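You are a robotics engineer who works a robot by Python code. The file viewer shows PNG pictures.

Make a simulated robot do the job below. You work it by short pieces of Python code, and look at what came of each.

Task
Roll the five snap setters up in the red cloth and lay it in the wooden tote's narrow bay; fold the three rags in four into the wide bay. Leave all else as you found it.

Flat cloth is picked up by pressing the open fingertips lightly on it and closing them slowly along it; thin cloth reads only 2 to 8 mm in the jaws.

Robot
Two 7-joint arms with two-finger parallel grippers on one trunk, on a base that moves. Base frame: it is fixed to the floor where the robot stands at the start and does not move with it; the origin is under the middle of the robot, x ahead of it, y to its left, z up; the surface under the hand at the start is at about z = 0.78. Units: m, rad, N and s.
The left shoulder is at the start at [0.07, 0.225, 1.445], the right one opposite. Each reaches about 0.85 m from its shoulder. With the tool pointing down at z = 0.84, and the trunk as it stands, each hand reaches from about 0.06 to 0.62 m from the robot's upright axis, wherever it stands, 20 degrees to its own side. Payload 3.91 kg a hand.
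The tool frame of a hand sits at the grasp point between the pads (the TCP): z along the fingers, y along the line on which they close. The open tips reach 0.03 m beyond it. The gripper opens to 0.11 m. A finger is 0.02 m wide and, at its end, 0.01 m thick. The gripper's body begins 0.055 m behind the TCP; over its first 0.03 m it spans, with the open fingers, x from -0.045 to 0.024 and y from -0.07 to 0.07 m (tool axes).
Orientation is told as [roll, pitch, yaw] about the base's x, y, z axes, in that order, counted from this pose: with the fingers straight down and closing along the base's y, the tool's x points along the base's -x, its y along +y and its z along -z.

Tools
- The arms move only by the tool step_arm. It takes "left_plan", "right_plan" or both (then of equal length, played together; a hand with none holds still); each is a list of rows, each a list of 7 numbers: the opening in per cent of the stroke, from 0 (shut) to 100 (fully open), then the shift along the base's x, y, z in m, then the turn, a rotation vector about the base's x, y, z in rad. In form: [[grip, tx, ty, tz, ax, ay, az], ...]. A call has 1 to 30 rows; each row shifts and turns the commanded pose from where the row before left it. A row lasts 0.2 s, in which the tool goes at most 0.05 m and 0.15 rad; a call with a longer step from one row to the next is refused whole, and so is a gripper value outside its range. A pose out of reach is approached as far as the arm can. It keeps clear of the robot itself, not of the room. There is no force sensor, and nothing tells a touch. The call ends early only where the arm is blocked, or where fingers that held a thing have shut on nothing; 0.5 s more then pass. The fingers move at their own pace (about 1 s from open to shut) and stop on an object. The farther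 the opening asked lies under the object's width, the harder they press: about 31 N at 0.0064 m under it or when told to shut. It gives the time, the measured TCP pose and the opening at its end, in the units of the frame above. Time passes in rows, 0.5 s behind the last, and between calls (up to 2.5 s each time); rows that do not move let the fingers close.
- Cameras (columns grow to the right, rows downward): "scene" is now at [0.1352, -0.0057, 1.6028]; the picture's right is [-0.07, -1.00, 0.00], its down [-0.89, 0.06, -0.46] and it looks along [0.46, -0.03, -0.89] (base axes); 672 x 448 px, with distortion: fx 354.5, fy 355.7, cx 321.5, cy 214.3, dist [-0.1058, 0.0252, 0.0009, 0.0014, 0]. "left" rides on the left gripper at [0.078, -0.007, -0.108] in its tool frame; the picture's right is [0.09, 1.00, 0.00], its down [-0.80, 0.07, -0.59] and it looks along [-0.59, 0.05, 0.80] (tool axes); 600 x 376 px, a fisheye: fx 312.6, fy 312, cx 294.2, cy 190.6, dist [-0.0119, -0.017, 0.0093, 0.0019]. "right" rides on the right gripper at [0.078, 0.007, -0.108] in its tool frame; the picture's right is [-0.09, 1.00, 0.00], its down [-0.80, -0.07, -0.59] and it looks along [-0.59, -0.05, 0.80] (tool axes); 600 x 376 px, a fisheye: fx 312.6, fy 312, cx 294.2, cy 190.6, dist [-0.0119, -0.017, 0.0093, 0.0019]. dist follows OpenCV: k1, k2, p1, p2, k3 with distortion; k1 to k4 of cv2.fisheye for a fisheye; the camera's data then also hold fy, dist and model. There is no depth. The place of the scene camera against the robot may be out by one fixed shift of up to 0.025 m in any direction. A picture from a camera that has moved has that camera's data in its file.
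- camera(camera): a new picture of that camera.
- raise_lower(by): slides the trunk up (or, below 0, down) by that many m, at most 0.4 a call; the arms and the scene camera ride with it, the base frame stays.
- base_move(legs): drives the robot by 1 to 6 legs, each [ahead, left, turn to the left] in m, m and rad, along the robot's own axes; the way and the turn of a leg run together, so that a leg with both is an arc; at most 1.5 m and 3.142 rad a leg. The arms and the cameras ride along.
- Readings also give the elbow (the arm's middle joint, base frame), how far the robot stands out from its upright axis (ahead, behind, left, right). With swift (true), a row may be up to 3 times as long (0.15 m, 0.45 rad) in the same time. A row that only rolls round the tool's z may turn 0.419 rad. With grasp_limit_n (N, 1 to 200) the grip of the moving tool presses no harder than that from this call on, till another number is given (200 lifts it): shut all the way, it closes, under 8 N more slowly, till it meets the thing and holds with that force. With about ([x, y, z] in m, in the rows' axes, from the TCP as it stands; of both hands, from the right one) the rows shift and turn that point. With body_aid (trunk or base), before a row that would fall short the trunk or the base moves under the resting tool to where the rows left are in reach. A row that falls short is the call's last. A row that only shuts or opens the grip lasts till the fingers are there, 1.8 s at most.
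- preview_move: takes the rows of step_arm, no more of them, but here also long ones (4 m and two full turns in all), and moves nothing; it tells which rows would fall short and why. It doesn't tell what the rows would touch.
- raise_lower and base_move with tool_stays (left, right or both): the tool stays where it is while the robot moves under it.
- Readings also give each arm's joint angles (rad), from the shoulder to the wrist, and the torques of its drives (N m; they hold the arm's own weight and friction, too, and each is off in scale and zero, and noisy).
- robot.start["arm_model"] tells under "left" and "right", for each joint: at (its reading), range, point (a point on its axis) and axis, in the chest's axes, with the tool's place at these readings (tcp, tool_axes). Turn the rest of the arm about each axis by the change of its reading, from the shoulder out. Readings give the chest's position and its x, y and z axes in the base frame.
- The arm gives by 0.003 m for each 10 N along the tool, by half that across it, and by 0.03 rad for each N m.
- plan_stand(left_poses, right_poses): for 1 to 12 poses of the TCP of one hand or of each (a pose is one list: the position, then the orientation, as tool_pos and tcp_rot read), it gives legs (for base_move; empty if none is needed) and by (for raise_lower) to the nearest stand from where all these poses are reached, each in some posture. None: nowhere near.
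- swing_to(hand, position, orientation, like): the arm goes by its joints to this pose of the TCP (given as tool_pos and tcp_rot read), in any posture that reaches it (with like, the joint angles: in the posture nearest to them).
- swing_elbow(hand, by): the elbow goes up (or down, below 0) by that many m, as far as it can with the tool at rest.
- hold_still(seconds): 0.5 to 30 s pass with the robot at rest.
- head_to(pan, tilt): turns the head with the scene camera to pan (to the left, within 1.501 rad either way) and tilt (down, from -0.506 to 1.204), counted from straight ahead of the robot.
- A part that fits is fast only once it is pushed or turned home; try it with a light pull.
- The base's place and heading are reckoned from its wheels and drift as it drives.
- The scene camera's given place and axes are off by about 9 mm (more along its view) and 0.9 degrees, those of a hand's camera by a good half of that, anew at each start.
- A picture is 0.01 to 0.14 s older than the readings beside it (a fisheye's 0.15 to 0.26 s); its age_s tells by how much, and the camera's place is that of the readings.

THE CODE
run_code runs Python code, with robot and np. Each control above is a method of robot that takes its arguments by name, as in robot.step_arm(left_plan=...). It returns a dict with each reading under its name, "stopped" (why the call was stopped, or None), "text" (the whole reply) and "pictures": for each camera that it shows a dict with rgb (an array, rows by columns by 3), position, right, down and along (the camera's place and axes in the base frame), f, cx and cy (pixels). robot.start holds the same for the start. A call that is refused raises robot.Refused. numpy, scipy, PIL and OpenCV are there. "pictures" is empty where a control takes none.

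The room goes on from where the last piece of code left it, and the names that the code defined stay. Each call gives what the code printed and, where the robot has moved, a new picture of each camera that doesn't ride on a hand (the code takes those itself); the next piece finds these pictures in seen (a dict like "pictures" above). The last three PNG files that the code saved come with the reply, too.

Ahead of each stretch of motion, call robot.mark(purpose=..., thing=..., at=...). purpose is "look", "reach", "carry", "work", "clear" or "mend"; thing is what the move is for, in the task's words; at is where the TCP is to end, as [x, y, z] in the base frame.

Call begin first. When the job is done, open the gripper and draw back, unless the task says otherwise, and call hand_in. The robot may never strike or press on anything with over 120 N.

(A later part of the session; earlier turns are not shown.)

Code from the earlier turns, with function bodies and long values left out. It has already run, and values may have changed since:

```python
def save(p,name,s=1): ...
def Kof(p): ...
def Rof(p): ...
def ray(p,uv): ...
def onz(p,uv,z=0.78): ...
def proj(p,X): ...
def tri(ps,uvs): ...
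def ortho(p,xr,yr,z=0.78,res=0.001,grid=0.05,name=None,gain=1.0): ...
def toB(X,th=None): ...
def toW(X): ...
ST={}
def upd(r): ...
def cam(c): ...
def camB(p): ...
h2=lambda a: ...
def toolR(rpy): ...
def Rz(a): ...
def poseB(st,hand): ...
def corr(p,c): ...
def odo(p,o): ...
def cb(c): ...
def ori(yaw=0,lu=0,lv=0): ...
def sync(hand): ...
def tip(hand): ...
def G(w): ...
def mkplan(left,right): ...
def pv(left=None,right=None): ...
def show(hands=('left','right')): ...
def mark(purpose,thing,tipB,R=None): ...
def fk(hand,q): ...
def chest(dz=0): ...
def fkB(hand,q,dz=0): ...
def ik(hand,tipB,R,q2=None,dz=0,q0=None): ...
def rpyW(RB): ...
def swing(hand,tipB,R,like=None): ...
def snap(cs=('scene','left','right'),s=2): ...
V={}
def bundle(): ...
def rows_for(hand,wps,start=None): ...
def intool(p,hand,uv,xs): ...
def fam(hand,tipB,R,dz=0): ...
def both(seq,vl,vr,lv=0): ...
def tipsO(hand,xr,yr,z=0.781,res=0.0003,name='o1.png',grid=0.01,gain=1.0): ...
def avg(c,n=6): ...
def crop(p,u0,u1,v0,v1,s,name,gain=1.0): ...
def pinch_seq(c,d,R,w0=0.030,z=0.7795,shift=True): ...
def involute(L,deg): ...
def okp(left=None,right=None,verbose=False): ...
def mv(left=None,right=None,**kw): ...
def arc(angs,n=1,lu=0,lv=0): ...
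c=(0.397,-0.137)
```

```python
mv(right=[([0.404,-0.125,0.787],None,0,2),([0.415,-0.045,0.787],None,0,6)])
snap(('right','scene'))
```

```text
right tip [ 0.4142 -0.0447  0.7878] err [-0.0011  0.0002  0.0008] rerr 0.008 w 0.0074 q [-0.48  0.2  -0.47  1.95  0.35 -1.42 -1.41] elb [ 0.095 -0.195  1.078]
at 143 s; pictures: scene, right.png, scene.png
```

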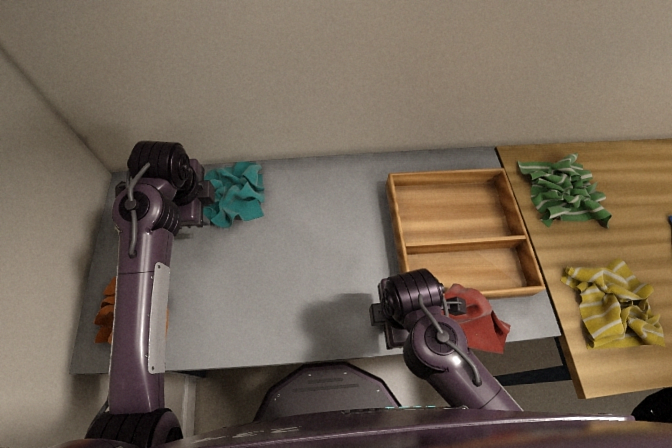

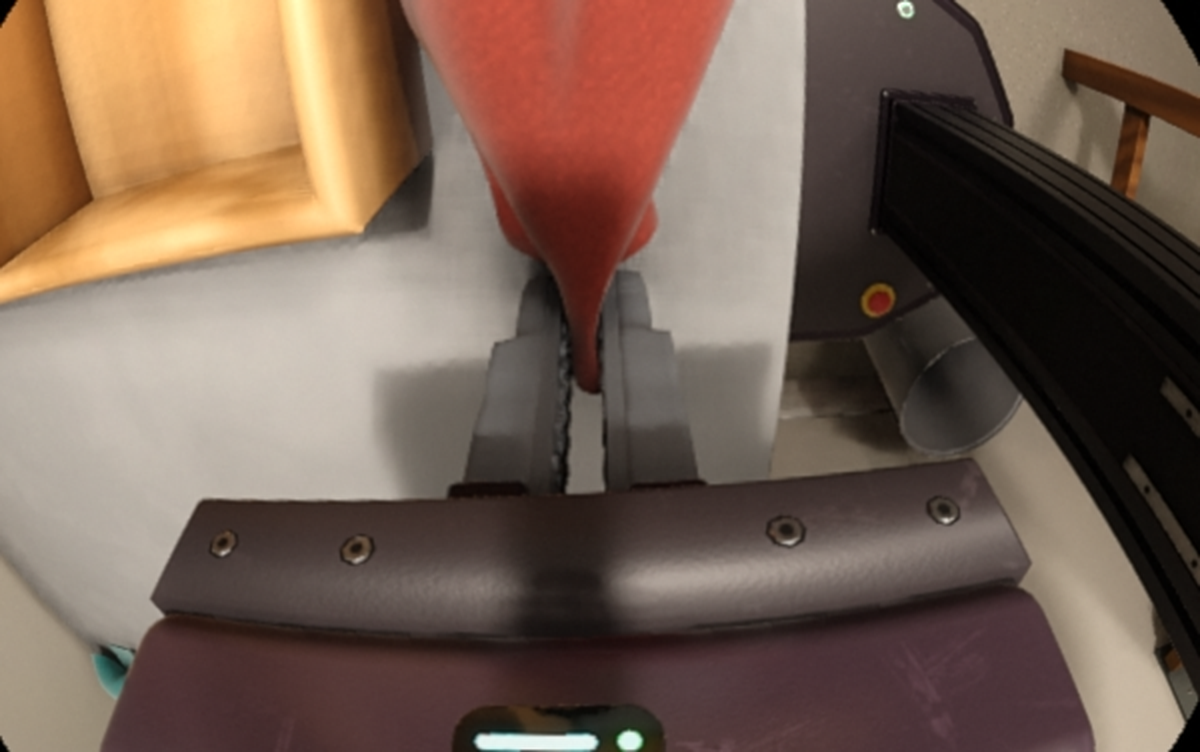

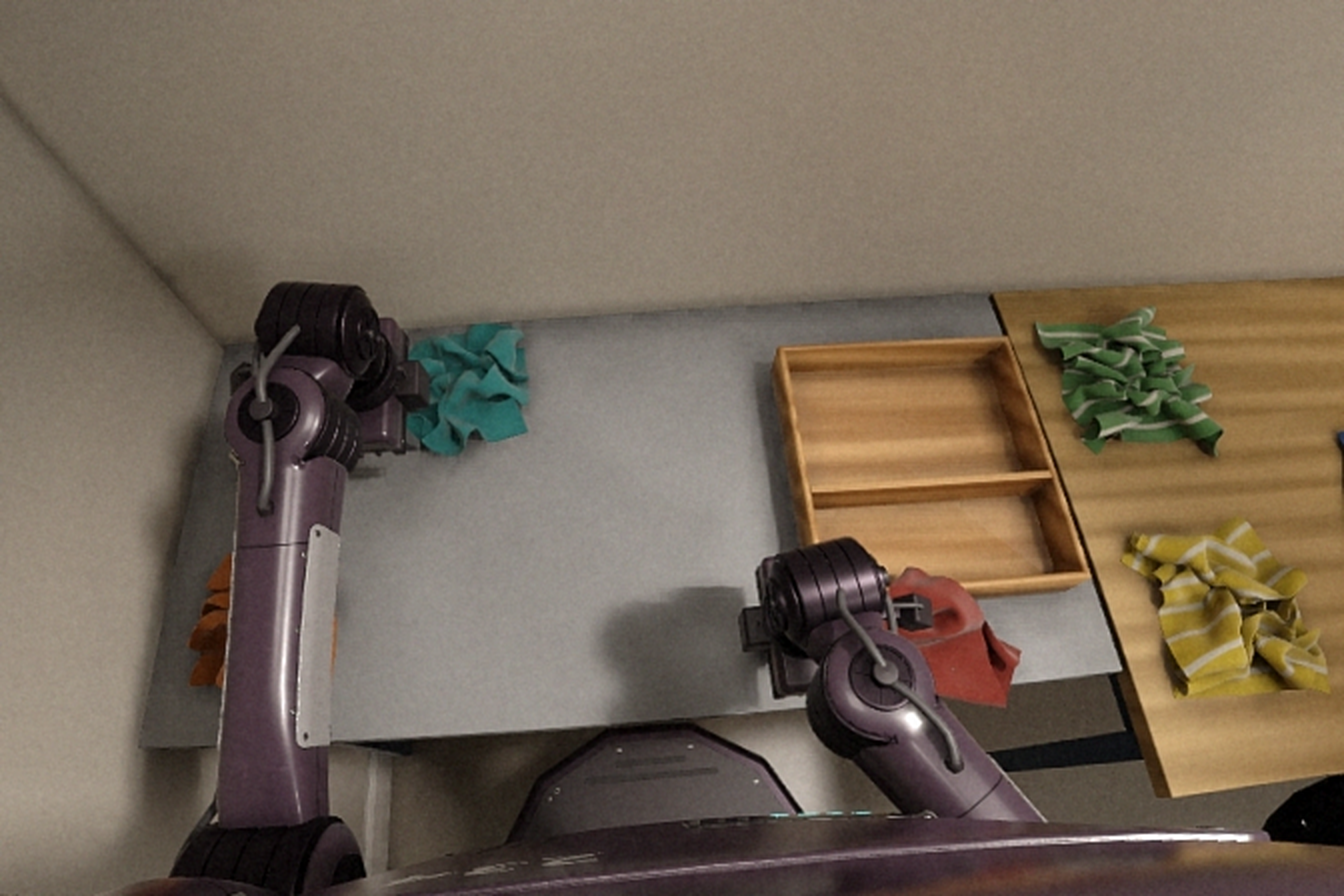

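```python
V['scene']=avg('scene',4)
b=ortho(V['scene'],(0.30,0.50),(-0.34,-0.04),z=0.785,res=0.0003,grid=0.02,name='o2.png',gain=1.5)
```

```text
at 143 s; pictures: o2.png
```

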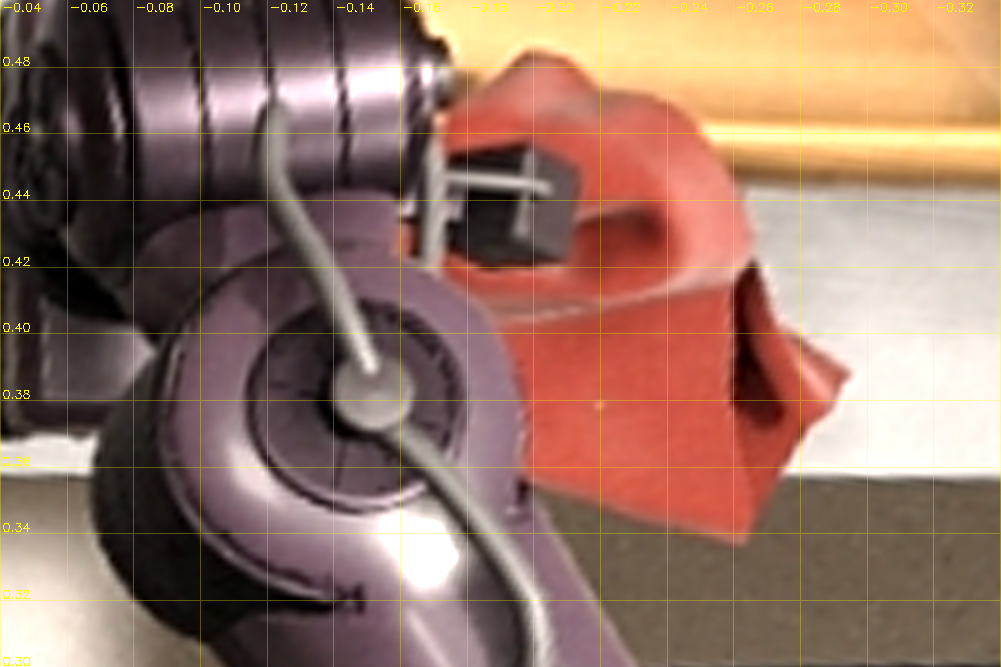

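```python
mv(right=[([0.432,0.05,0.787],None,0,6),([0.475,0.13,0.787],ori(85),0,6)])
snap(('right','scene'))
```

```text
right tip [0.4746 0.1313 0.7878] err [-0.0005  0.0013  0.0008] rerr 0.007 w 0.0073 q [-0.01 -0.04 -0.9   1.49  0.56 -1.5  -1.14] elb [ 0.225 -0.117  1.049]
at 146 s; pictures: scene, right.png, scene.png
```

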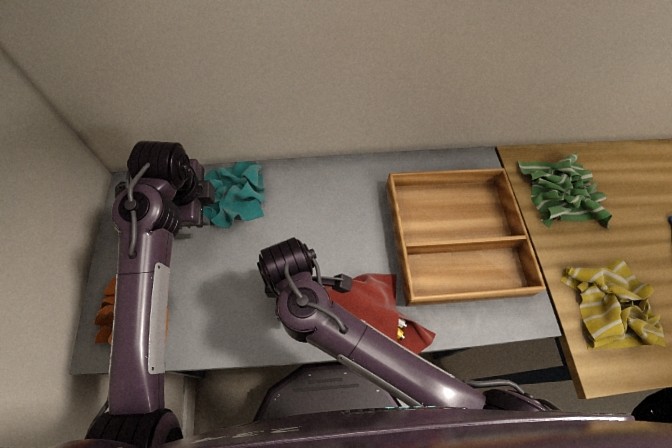

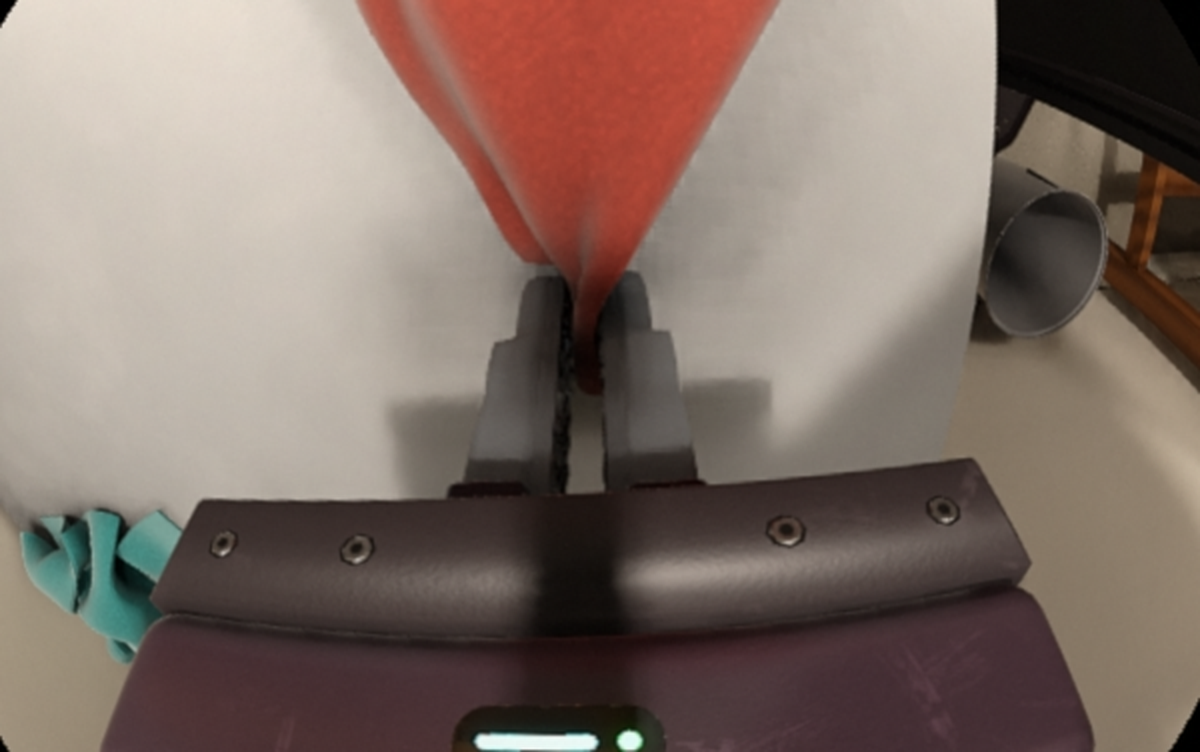

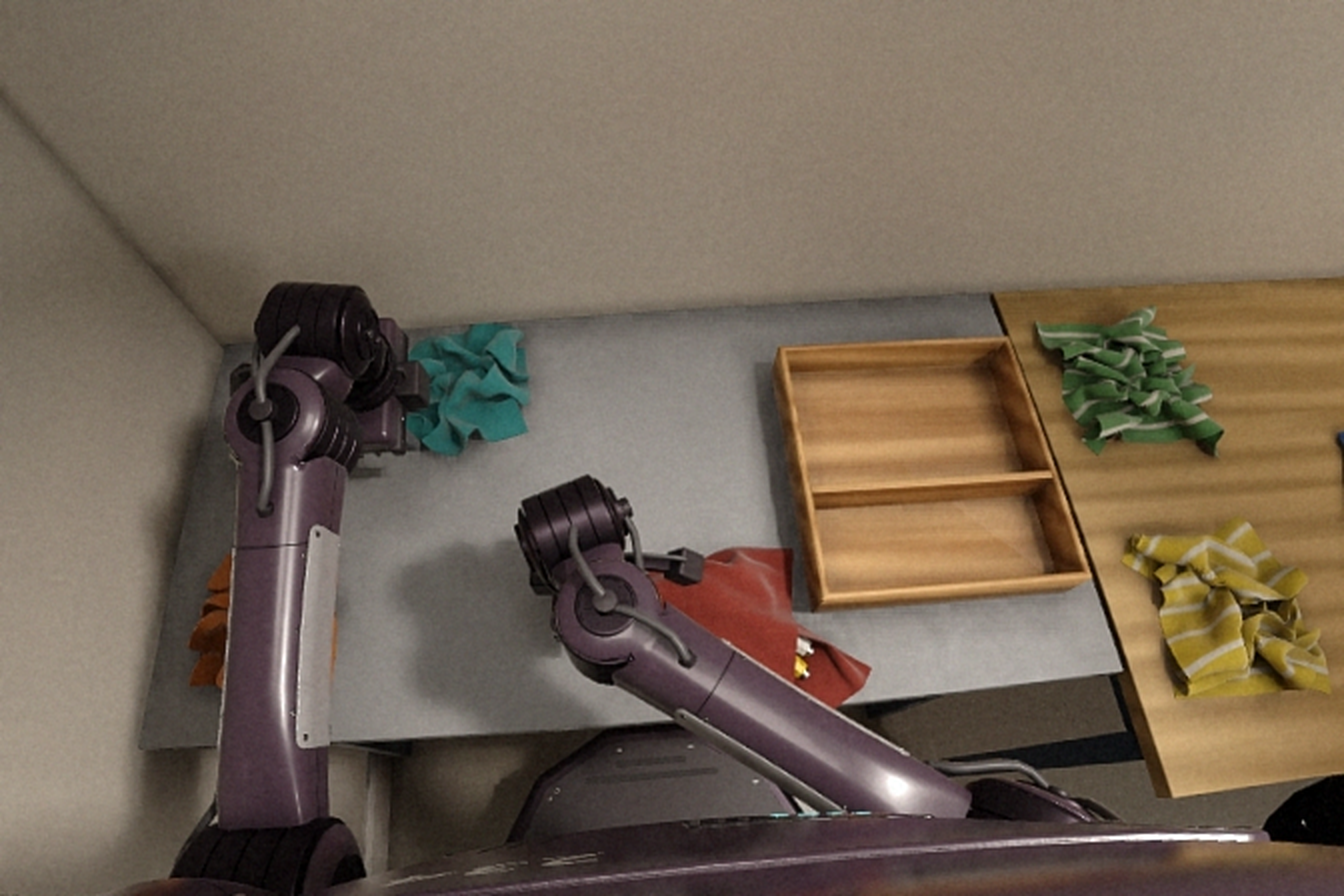

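```python
Lp=[([0.66,0.42,0.89],ori(-90,-10,0),G(0.03),5)]
Rp=[(None,None,0,1),([0.56,0.25,0.788],ori(72),0,10)]
mv(Lp,Rp)
snap(('right','scene'))
```

```text
PREVIEW 11 right hand would fall short: row 8, 10, 11 (row 8: the arm would meet the robot's body; short by 0.02 m and 0.017 rad; the last pose is in reach with the trunk moved by -0.3 m; with body_aid the robot looks for a place from which 
Traceback (most recent call last):
  File "code63", line 4, in <module>
    mv(Lp,Rp)
    ~~^^^^^^^
  File "code47", line 9, in mv
    if not okp(left,right): raise RuntimeError('preview failed; nothing moved')
                            ^^^^^^^^^^^^^^^^^^^^^^^^^^^^^^^^^^^^^^^^^^^^^^^^^^^
RuntimeError: preview failed; nothing moved
at 146 s; pictures: scene
```

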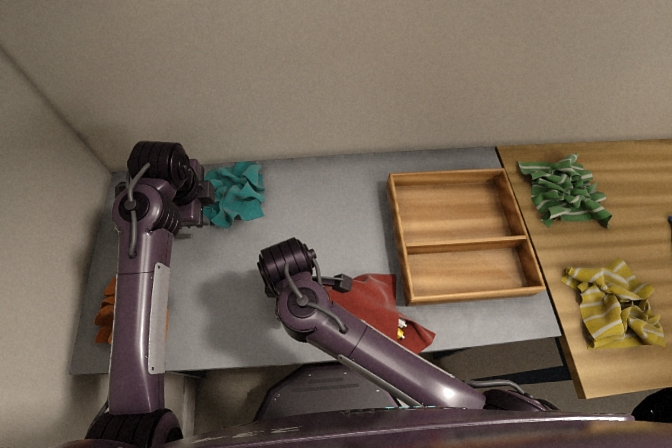

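```python
found=None
for lu,lv in[(0,-15),(-8,-15),(-10,-25),(0,-30),(-15,0)]:
    Rp=[([0.49,0.152,0.79],ori(82,lu*.6,lv*.6),0,3),([0.56,0.25,0.791],ori(72,lu,lv),0,8)]
    if okp(Lp,Rp): found=(lu,lv);break
print(found)
if found: mv(Lp,Rp);snap(('right','scene'))
```

```text
(0, -15)
left tip [0.661  0.4207 0.8897] err [ 0.001   0.0007 -0.0002] rerr 0.002 w 0.0298 q [ 0.17 -0.01  0.37  1.62 -0.28 -1.61 -1.66] elb [0.282 0.309 1.057]
right tip [0.5598 0.2513 0.791 ] err [-0.0005  0.0012 -0.0001] rerr 0.010 w 0.0073 q [ 0.56 -0.16 -0.97  0.9  -0.9  -0.9   0.56] elb [ 0.381 -0.079  1.108]
at 151 s; pictures: scene, right.png, scene.png
```

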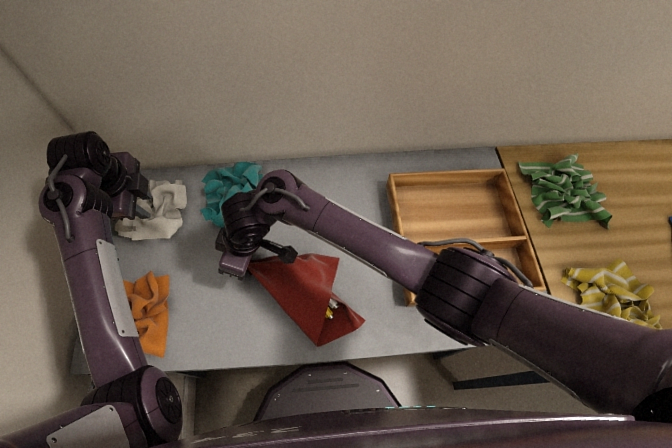

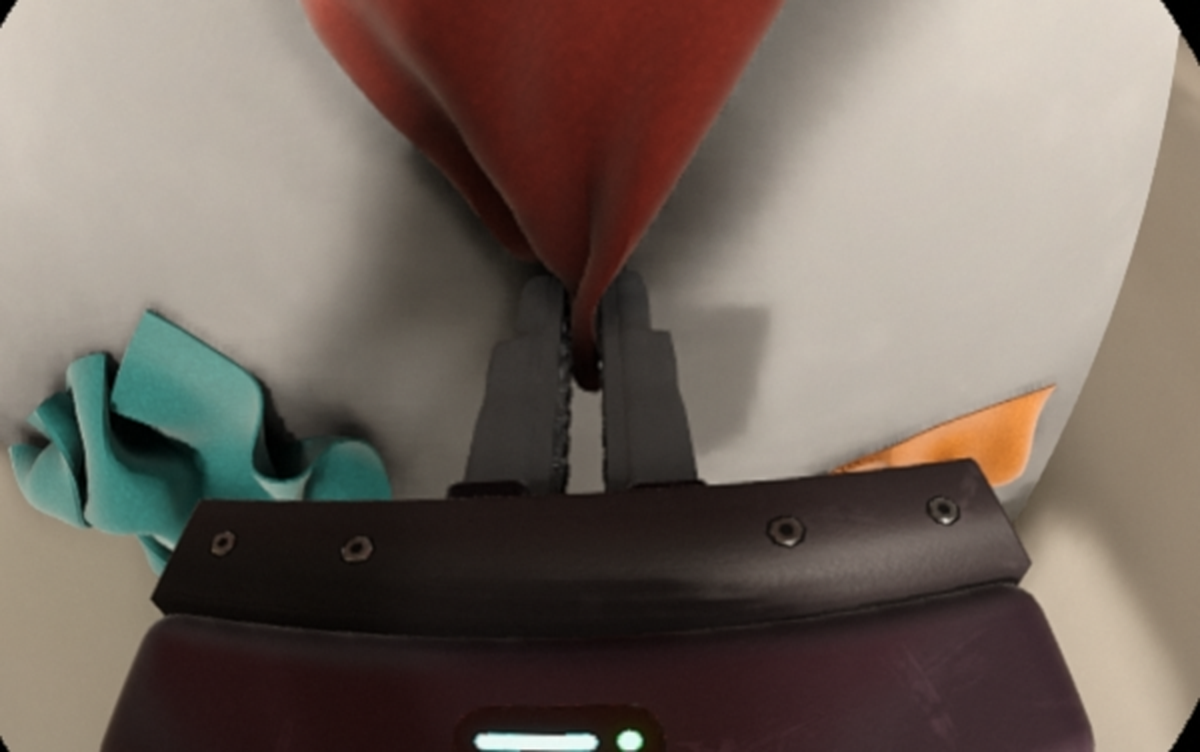

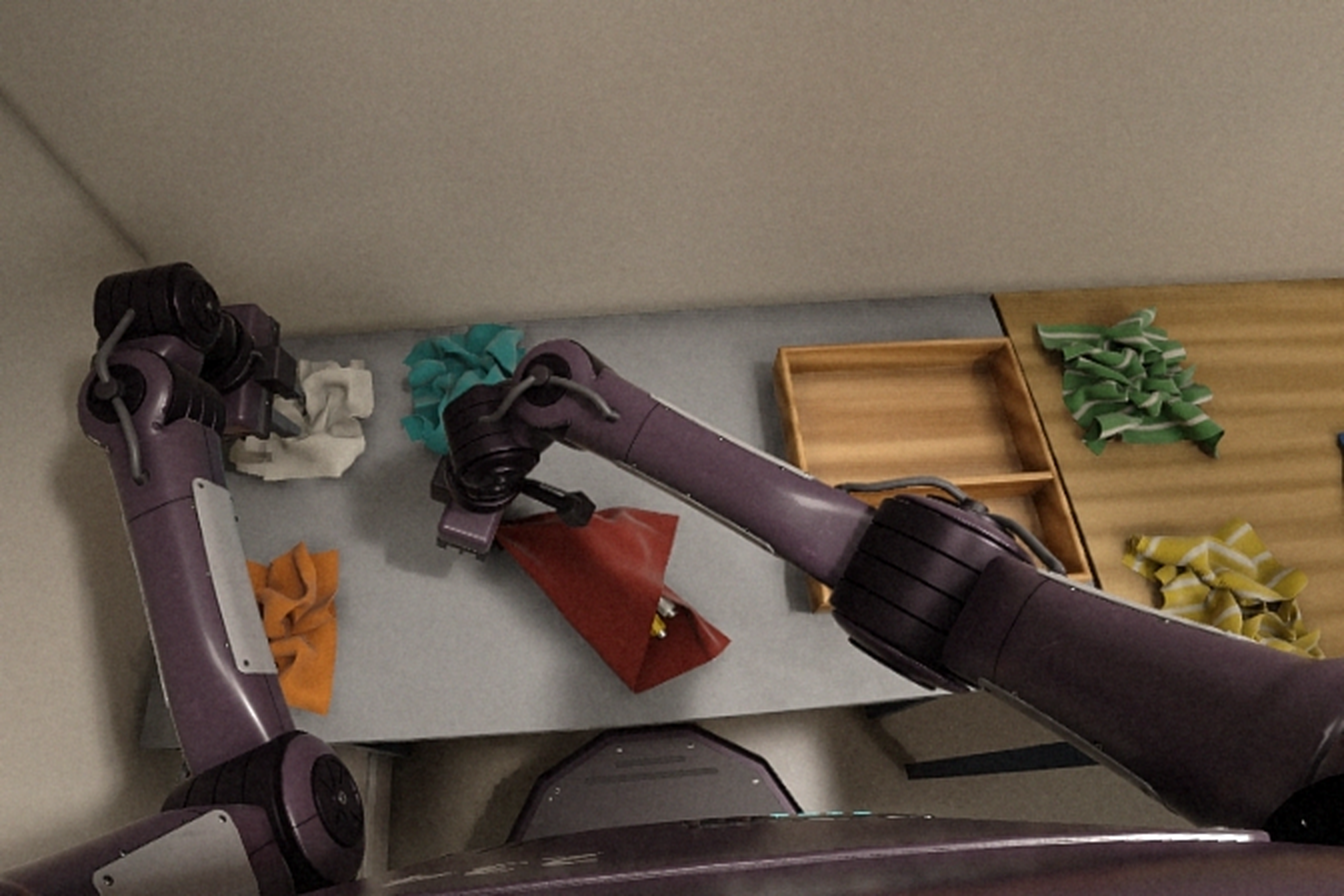

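```python
V['scene']=avg('scene',6)
b=ortho(V['scene'],(0.36,0.64),(-0.08,0.30),z=0.782,res=0.0003,grid=0.02,name='o2.png',gain=1.8)
```

```text
at 151 s; pictures: o2.png
```

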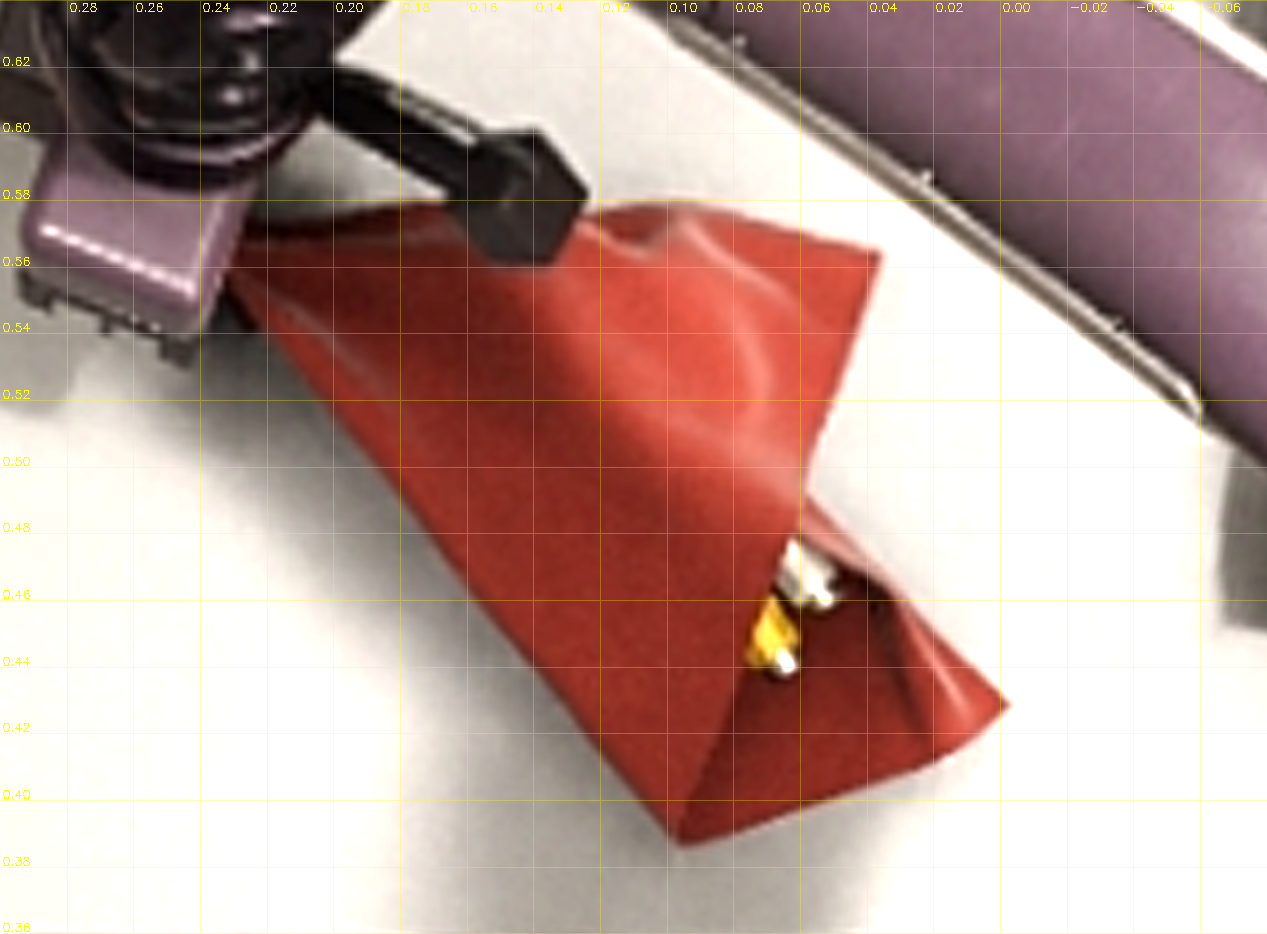

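```python
Rp=[(None,None,G(0.025),1),(None,None,None,2),([0.555,0.245,0.835],None,None,2),([0.46,0.06,0.85],ori(79,0,0),G(0.028),7),([0.432,0.019,0.815],None,None,3)]
Lp=[(None,None,G(0.035),7),([0.58,0.29,0.87],ori(-112,0,0),None,5),([0.556,0.243,0.825],ori(-120),None,3)]
mark('mend','red cloth with the snap setters',[0.432,0.019,0.7795])
mv(Lp,Rp)
snap(('left','right'))
a=tipsO('left',(0.48,0.64),(0.12,0.30),name=None);b=tipsO('right',(0.36,0.52),(-0.04,0.14),name=None)
save(np.hstack([a[:530],b[:530]]),'o1.png')
```

```text
left tip [0.5565 0.2434 0.8252] err [0.0005 0.0004 0.0002] rerr 0.002 w 0.0358 q [-0.11 -0.   -0.1   1.73 -0.34 -1.62 -1.65] elb [0.201 0.303 1.05 ]
right tip [0.4315 0.0194 0.8155] err [-0.0006  0.0004  0.0005] rerr 0.005 w 0.0283 q [ 1.08  0.43 -1.92  1.84 -1.13 -0.58  1.55] elb [ 0.459 -0.252  1.212]
at 157 s; pictures: scene, left.png, right.png, o1.png
```

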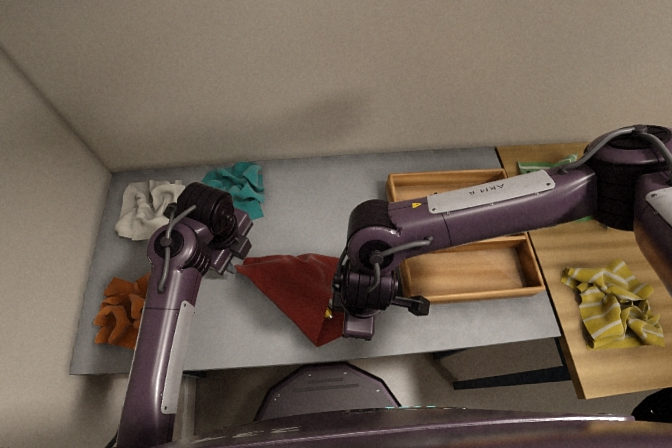

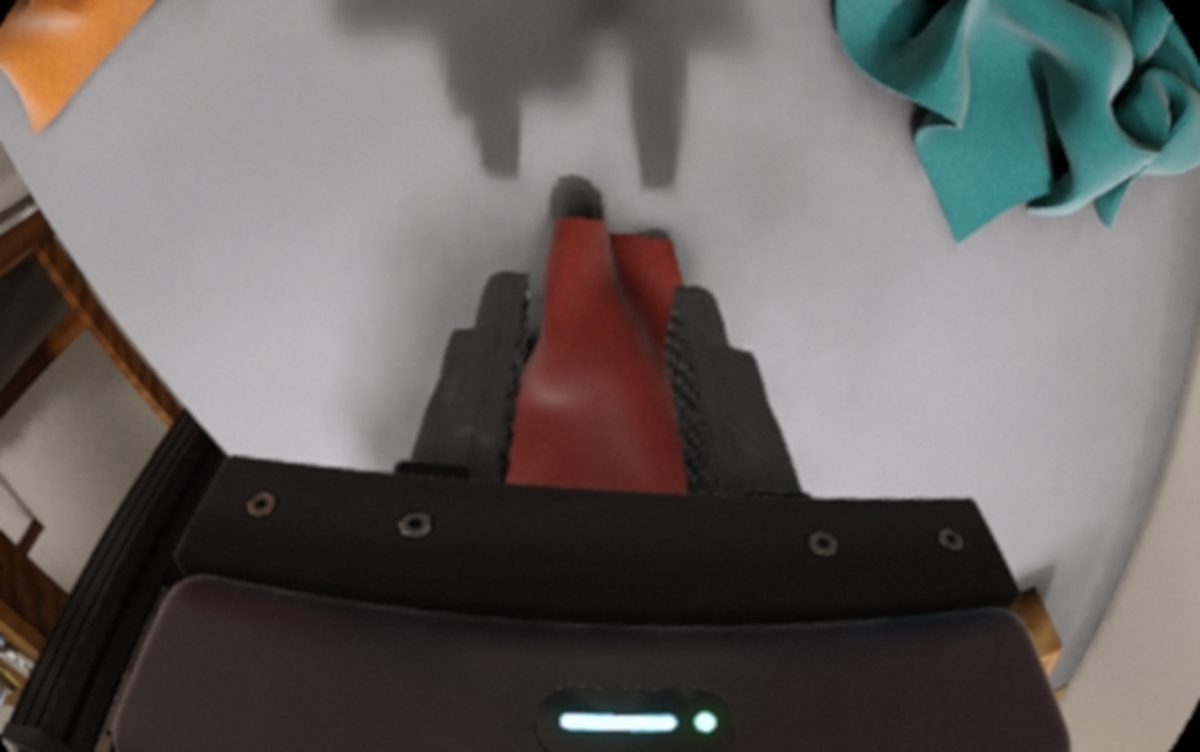

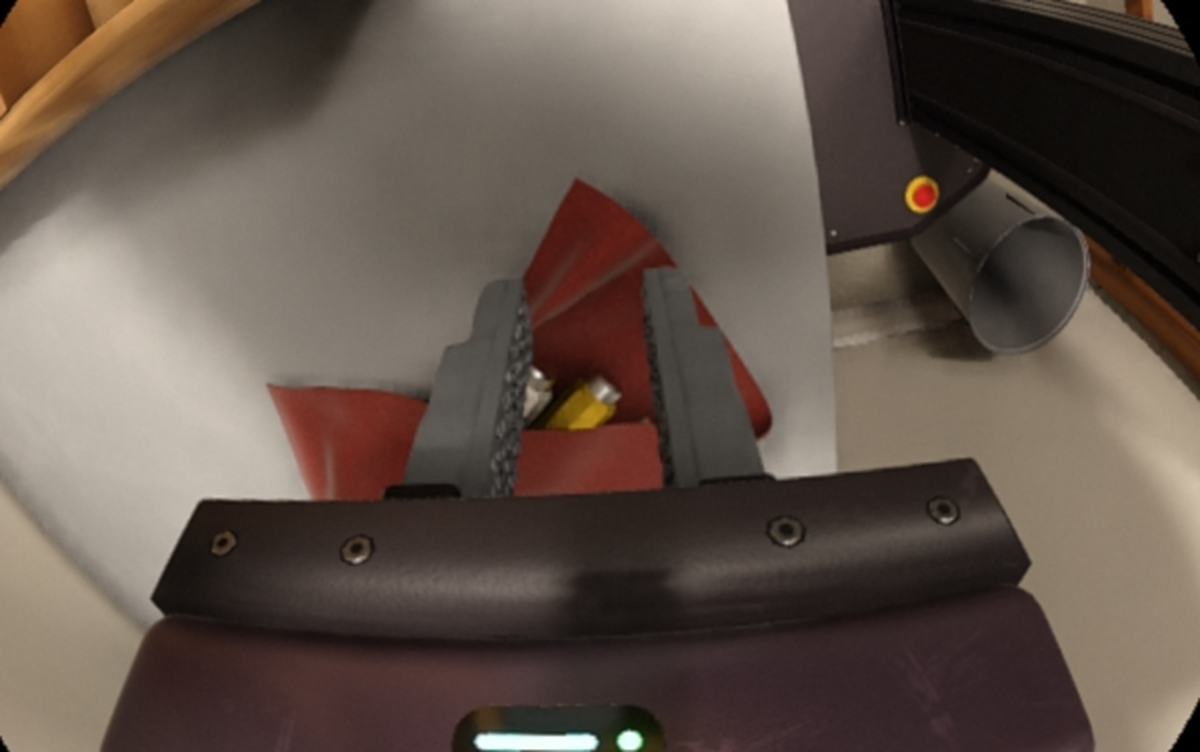

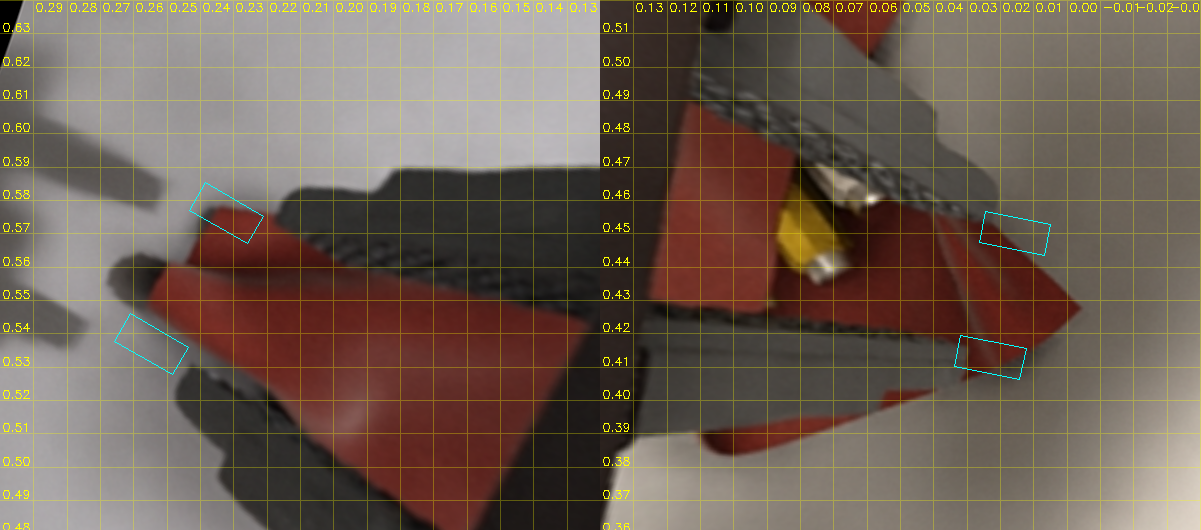

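```python
cl=np.array([0.549,0.236]);cr=np.array([0.429,0.019])
mv([([*cl,0.7795],None,None,4)],[([*cr,0.7795],None,None,4)],quiet=True)
mv(pinch_seq(cl,(0.87,-0.5),ori(-120),0.034,shift=False),pinch_seq(cr,(1,0),ori(79),0.028,shift=False))
c0=np.array([0.49,0.115]);c1=np.array([0.585,0.06]);hl=tip('left')[:2]-c0;hr=tip('right')[:2]-c0
Lw=[];Rw=[]
for f,n in[(0.05,1),(0.25,3),(0.5,3),(0.75,3),(1.0,4)]:
    M=Rz(np.radians(62*f))[:2,:2];c=c0+(c1-c0)*f
    Lw.append(([*(c+M@hl*1.01),0.787],ori(-120+50*f),0,n));Rw.append(([*(c+M@hr*1.01),0.787],ori(79+40*f),0,n))
if ST['left_grip_width']>0.001 and ST['right_grip_width']>0.001: mv(Lw,Rw)
snap(('left','right'))
```

```text
left tip [0.5521 0.2347 0.7818] err [0.0007 0.0002 0.0023] rerr 0.007 w 0.0025 q [-0.1   0.04 -0.15  1.6  -0.33 -1.49 -1.61] elb [0.204 0.314 1.05 ]
right tip [0.4303 0.0198 0.7812] err [-0.0009  0.0007  0.0017] rerr 0.008 w 0.0019 q [ 1.02  0.42 -1.95  1.74 -1.03 -0.6   1.45] elb [ 0.452 -0.247  1.196]
left tip [0.509  0.1728 0.7866] err [ 0.0012  0.0006 -0.0004] rerr 0.002 w 0.0025 q [-0.18  0.08 -0.45  1.7   0.15 -1.5  -0.92] elb [0.18  0.32  1.051]
right tip [ 0.6413 -0.038   0.7876] err [-0.0005  0.0001  0.0006] rerr 0.010 w 0.0019 q [ 1.27  0.31 -2.05  1.16 -0.93 -0.05  0.41] elb [ 0.491 -0.218  1.254]
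at 167 s; pictures: scene, left.png, right.png
```

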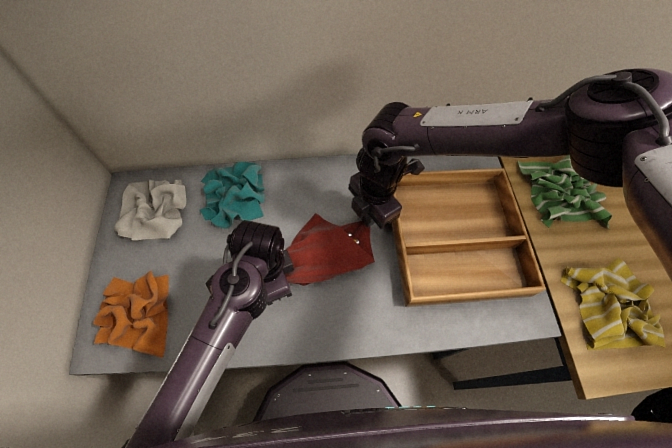

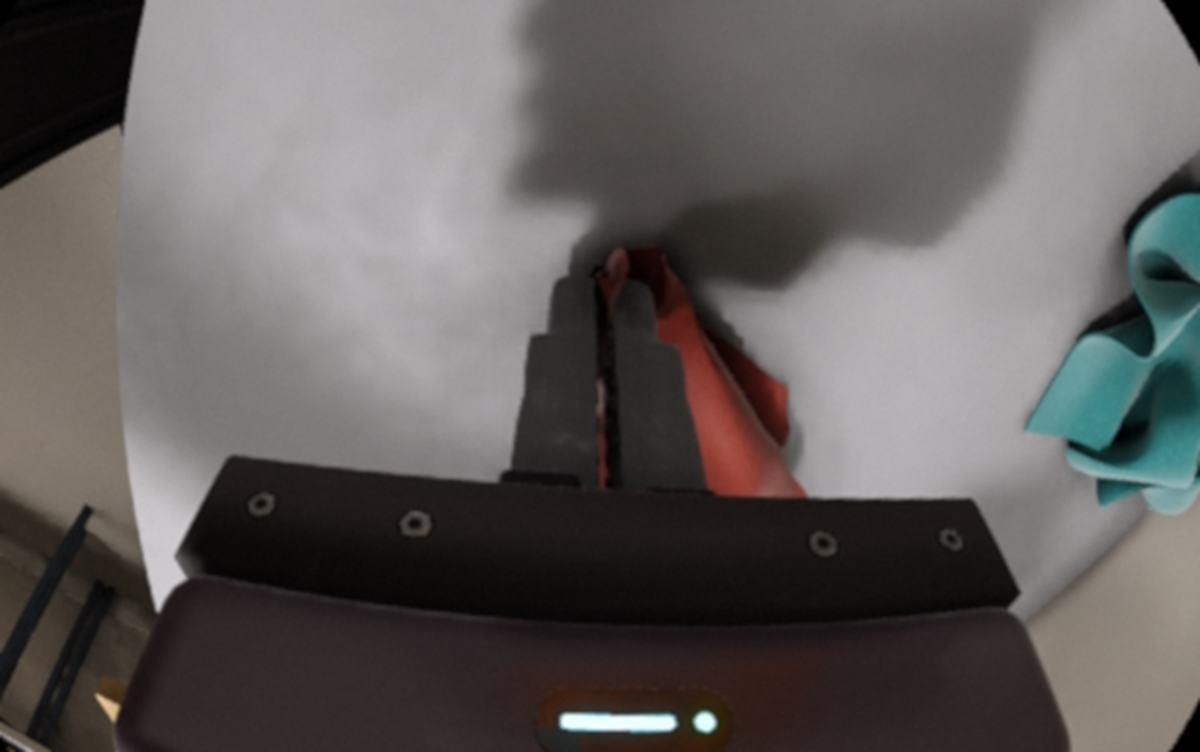

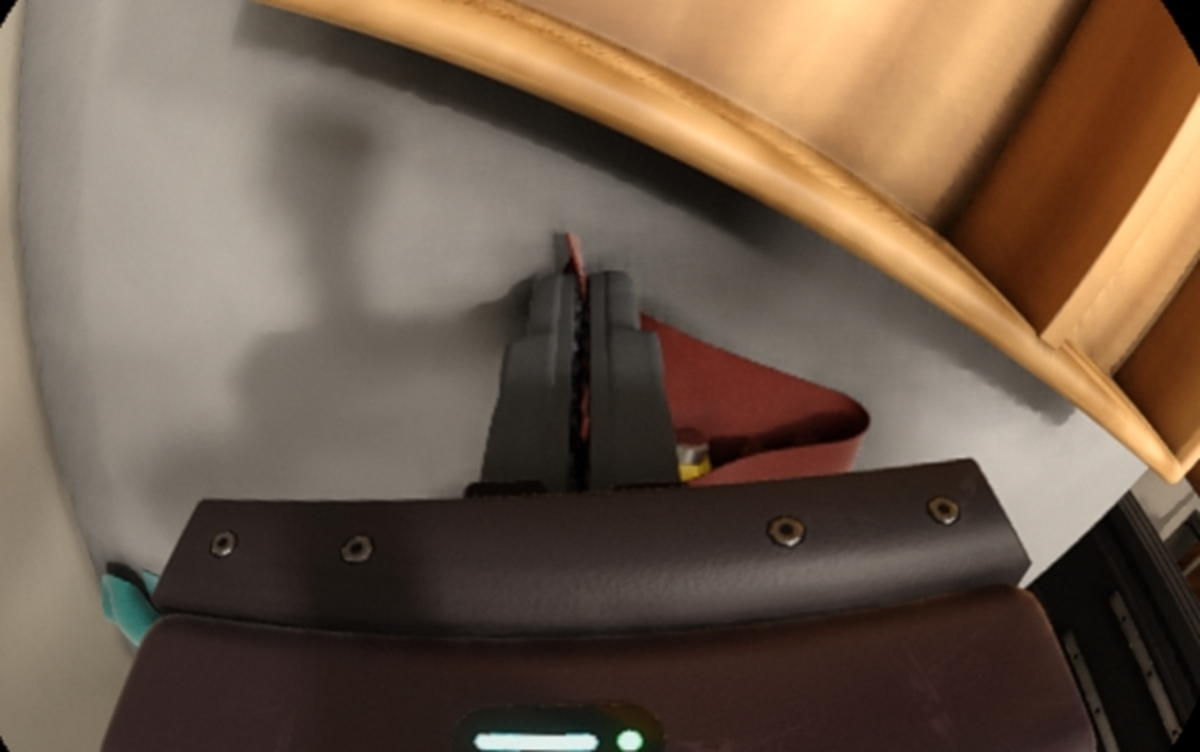

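```python
pl,pr=tip('left'),tip('right')
Lw=[([pl[0]+0.035,pl[1]-0.004,0.786],None,0,4),(None,None,G(0.02),1),(None,None,None,2),([pl[0]+0.035,pl[1]+0.005,0.82],None,None,2),([0.56,0.27,0.87],ori(-90),G(0.03),4)]
Rw=[([pr[0]+0.043,pr[1]-0.004,0.786],None,0,4),(None,None,G(0.02),1),(None,None,None,2),([pr[0]+0.045,pr[1],0.82],None,None,2),([0.68,-0.03,0.89],ori(100),G(0.03),4)]
mv(Lw,Rw)
snap(('left','right'))
V['scene']=avg('scene',6)
b=ortho(V['scene'],(0.46,0.76),(-0.10,0.26),z=0.782,res=0.0003,grid=0.02,name='o2.png',gain=1.8)
```

```text
left tip [0.5606 0.2707 0.8696] err [ 0.0007  0.0007 -0.0004] rerr 0.003 w 0.0305 q [-0.11 -0.01 -0.07  1.86 -0.11 -1.74 -1.39] elb [0.2   0.302 1.049]
right tip [ 0.6807 -0.0294  0.8907] err [0.0005 0.0006 0.0007] rerr 0.007 w 0.0304 q [ 1.42  0.34 -1.9   1.23 -1.16 -0.02  0.74] elb [ 0.5   -0.226  1.3  ]
at 170 s; pictures: scene, left.png, right.png, o2.png
```

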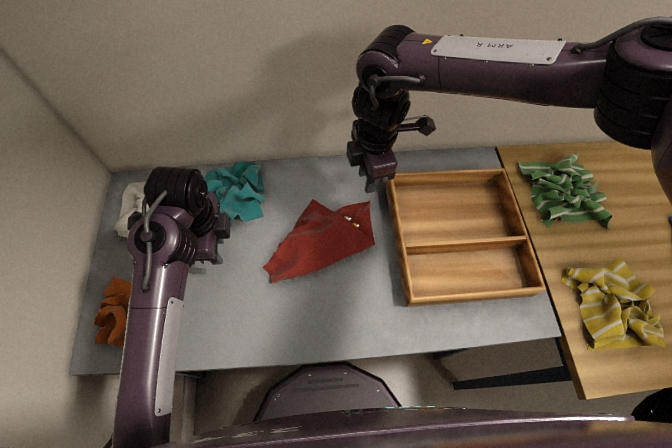

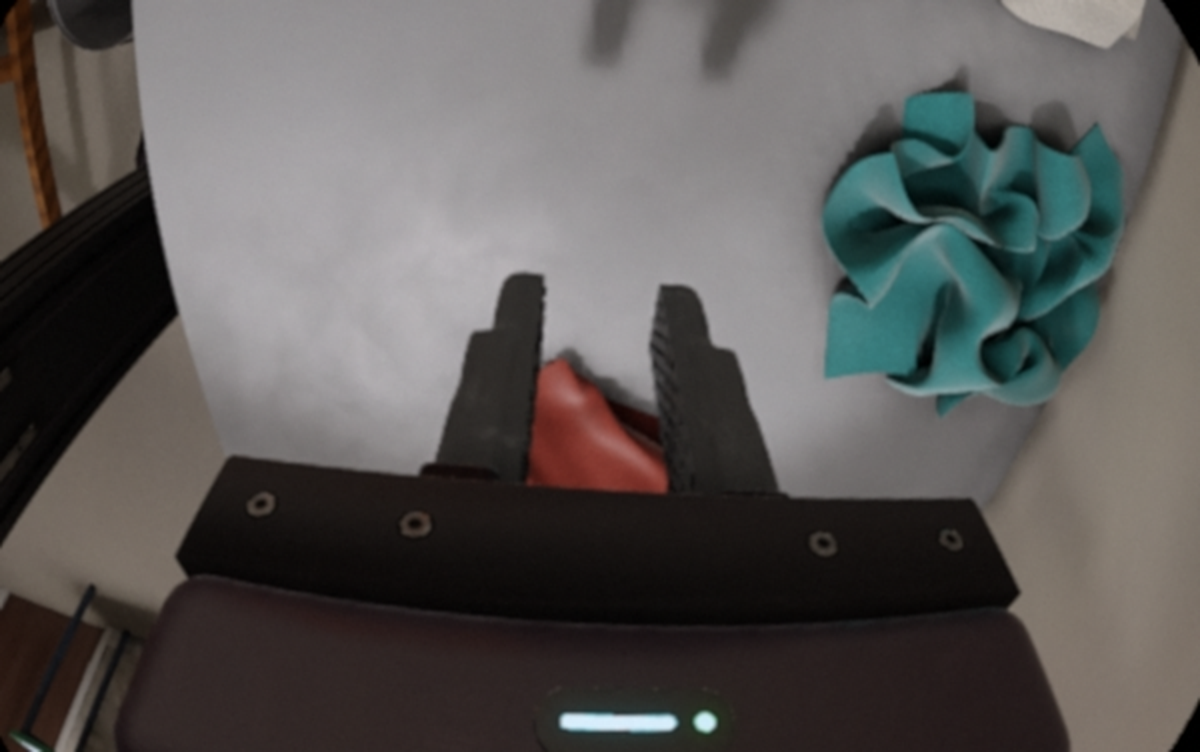

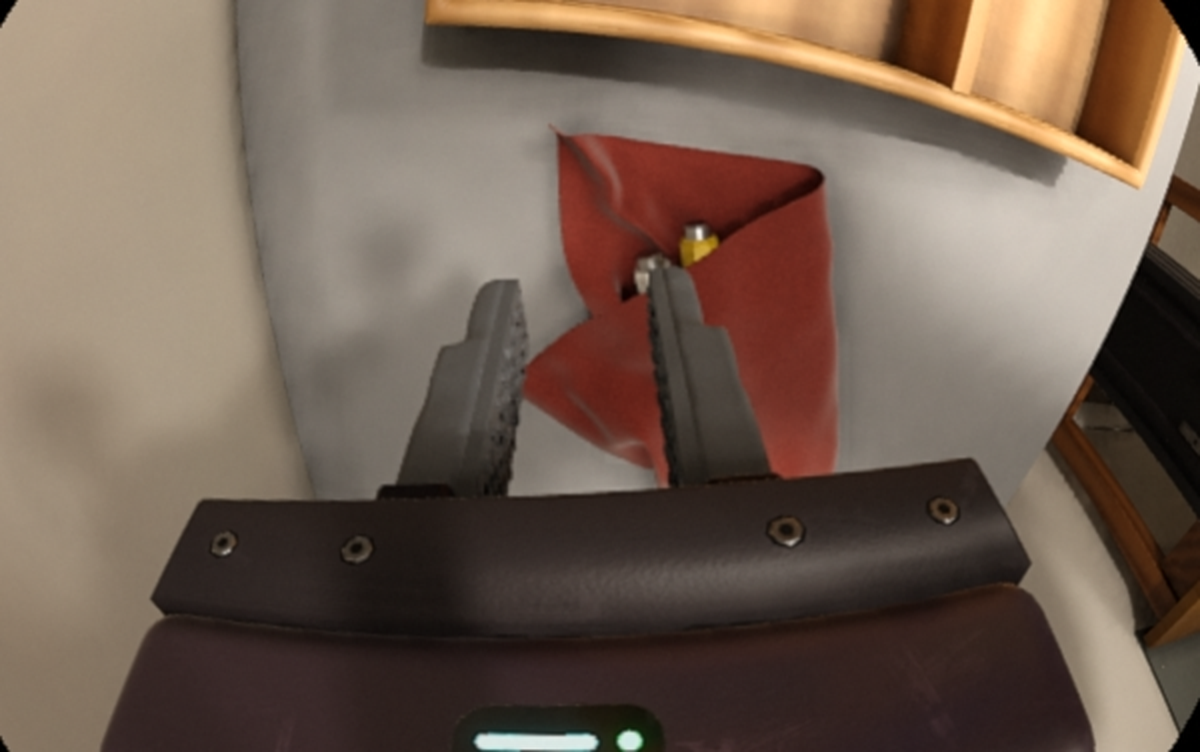

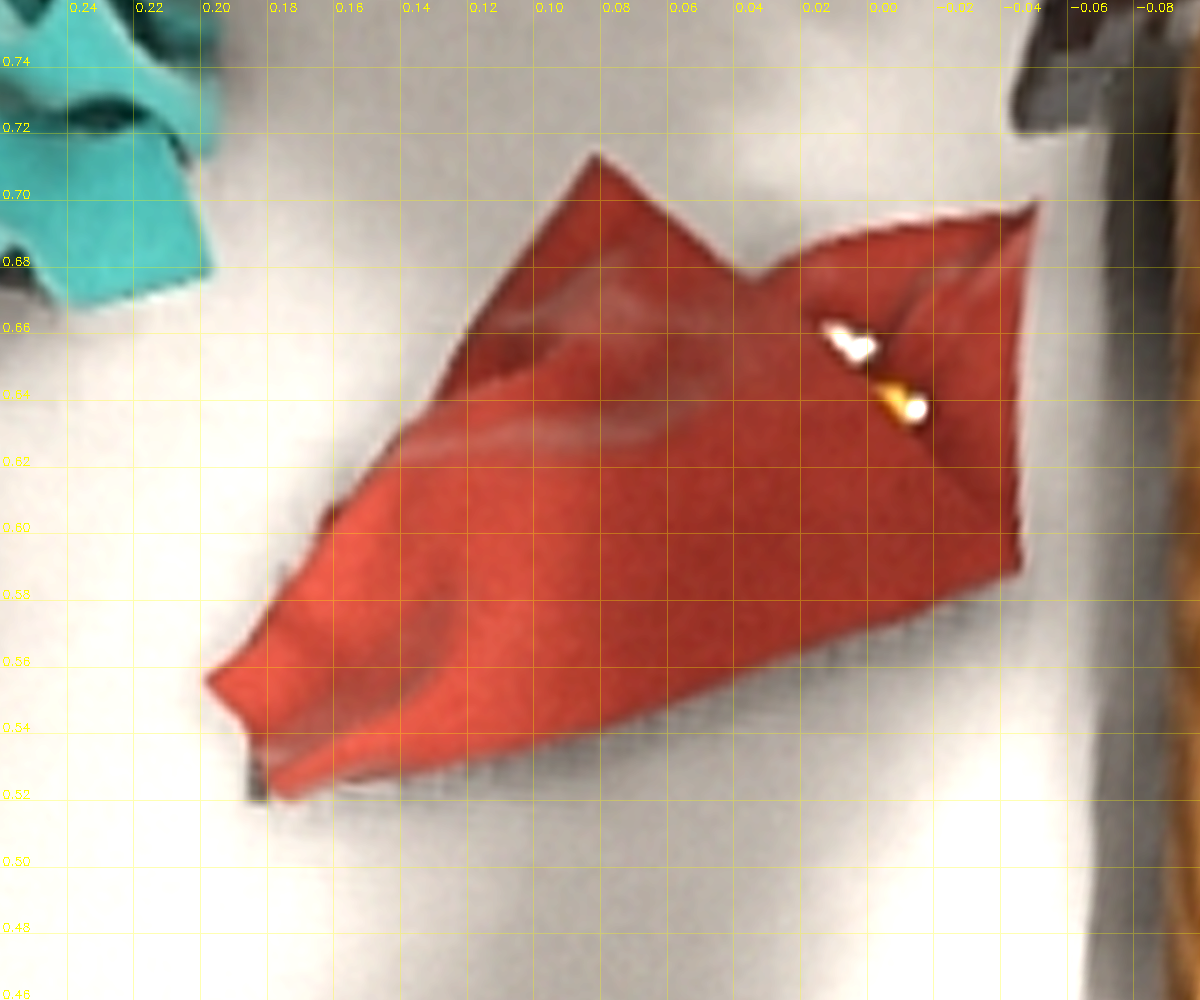

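```python
print(onz(V['right'],h2([(523,378)]),0.782))
c=np.array([0.696,0.080]);Rc=ori(12,-3,0)
A=[([0.696,0.05,0.86],ori(56),G(0.028),6),([*c,0.81],Rc,None,6),([*c,0.7795],None,None,3)]
B=pinch_seq(c,(0,1),Rc,0.028,shift=False)
C=[([0.68,0.07,0.83],None,0,2),([0.62,0.03,0.905],ori(20,-10),0,3),([0.54,-0.01,0.915],ori(30,-20),0,3),([0.465,-0.035,0.865],ori(35,-25),0,3),([0.428,-0.04,0.795],ori(35,-25),0,3)]
okp(right=A+[(None,None,0,1)]+C,verbose=True)
```

```text
[[0.7035 0.0746 0.782 ]]
PREVIEW 30 every row is in reach
at 170 s; pictures: scene
```

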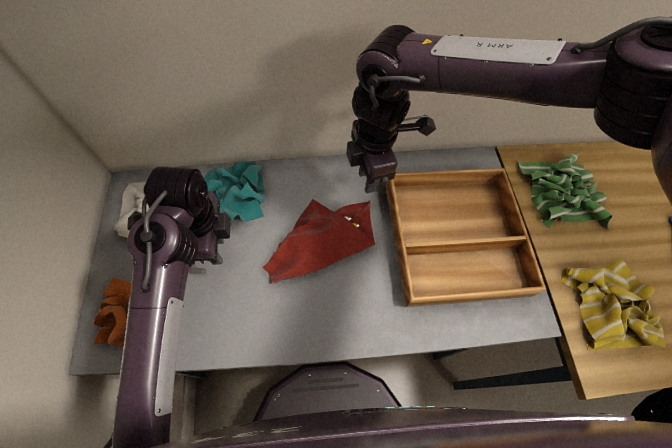

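```python
mark('mend','red cloth (top layer)',[0.696,0.08,0.7795])
mv(right=A[:2])
snap(('right',));tipsO('right',(0.62,0.75),(0.0,0.16),res=0.0002);
```

```text
right tip [0.6957 0.0801 0.8109] err [-0.0002  0.0003  0.0009] rerr 0.010 w 0.0274 q [ 1.1  -0.09 -1.59  0.58 -1.14 -0.31  1.97] elb [ 0.48  -0.098  1.214]
at 174 s; pictures: scene, right.png, o1.png
```

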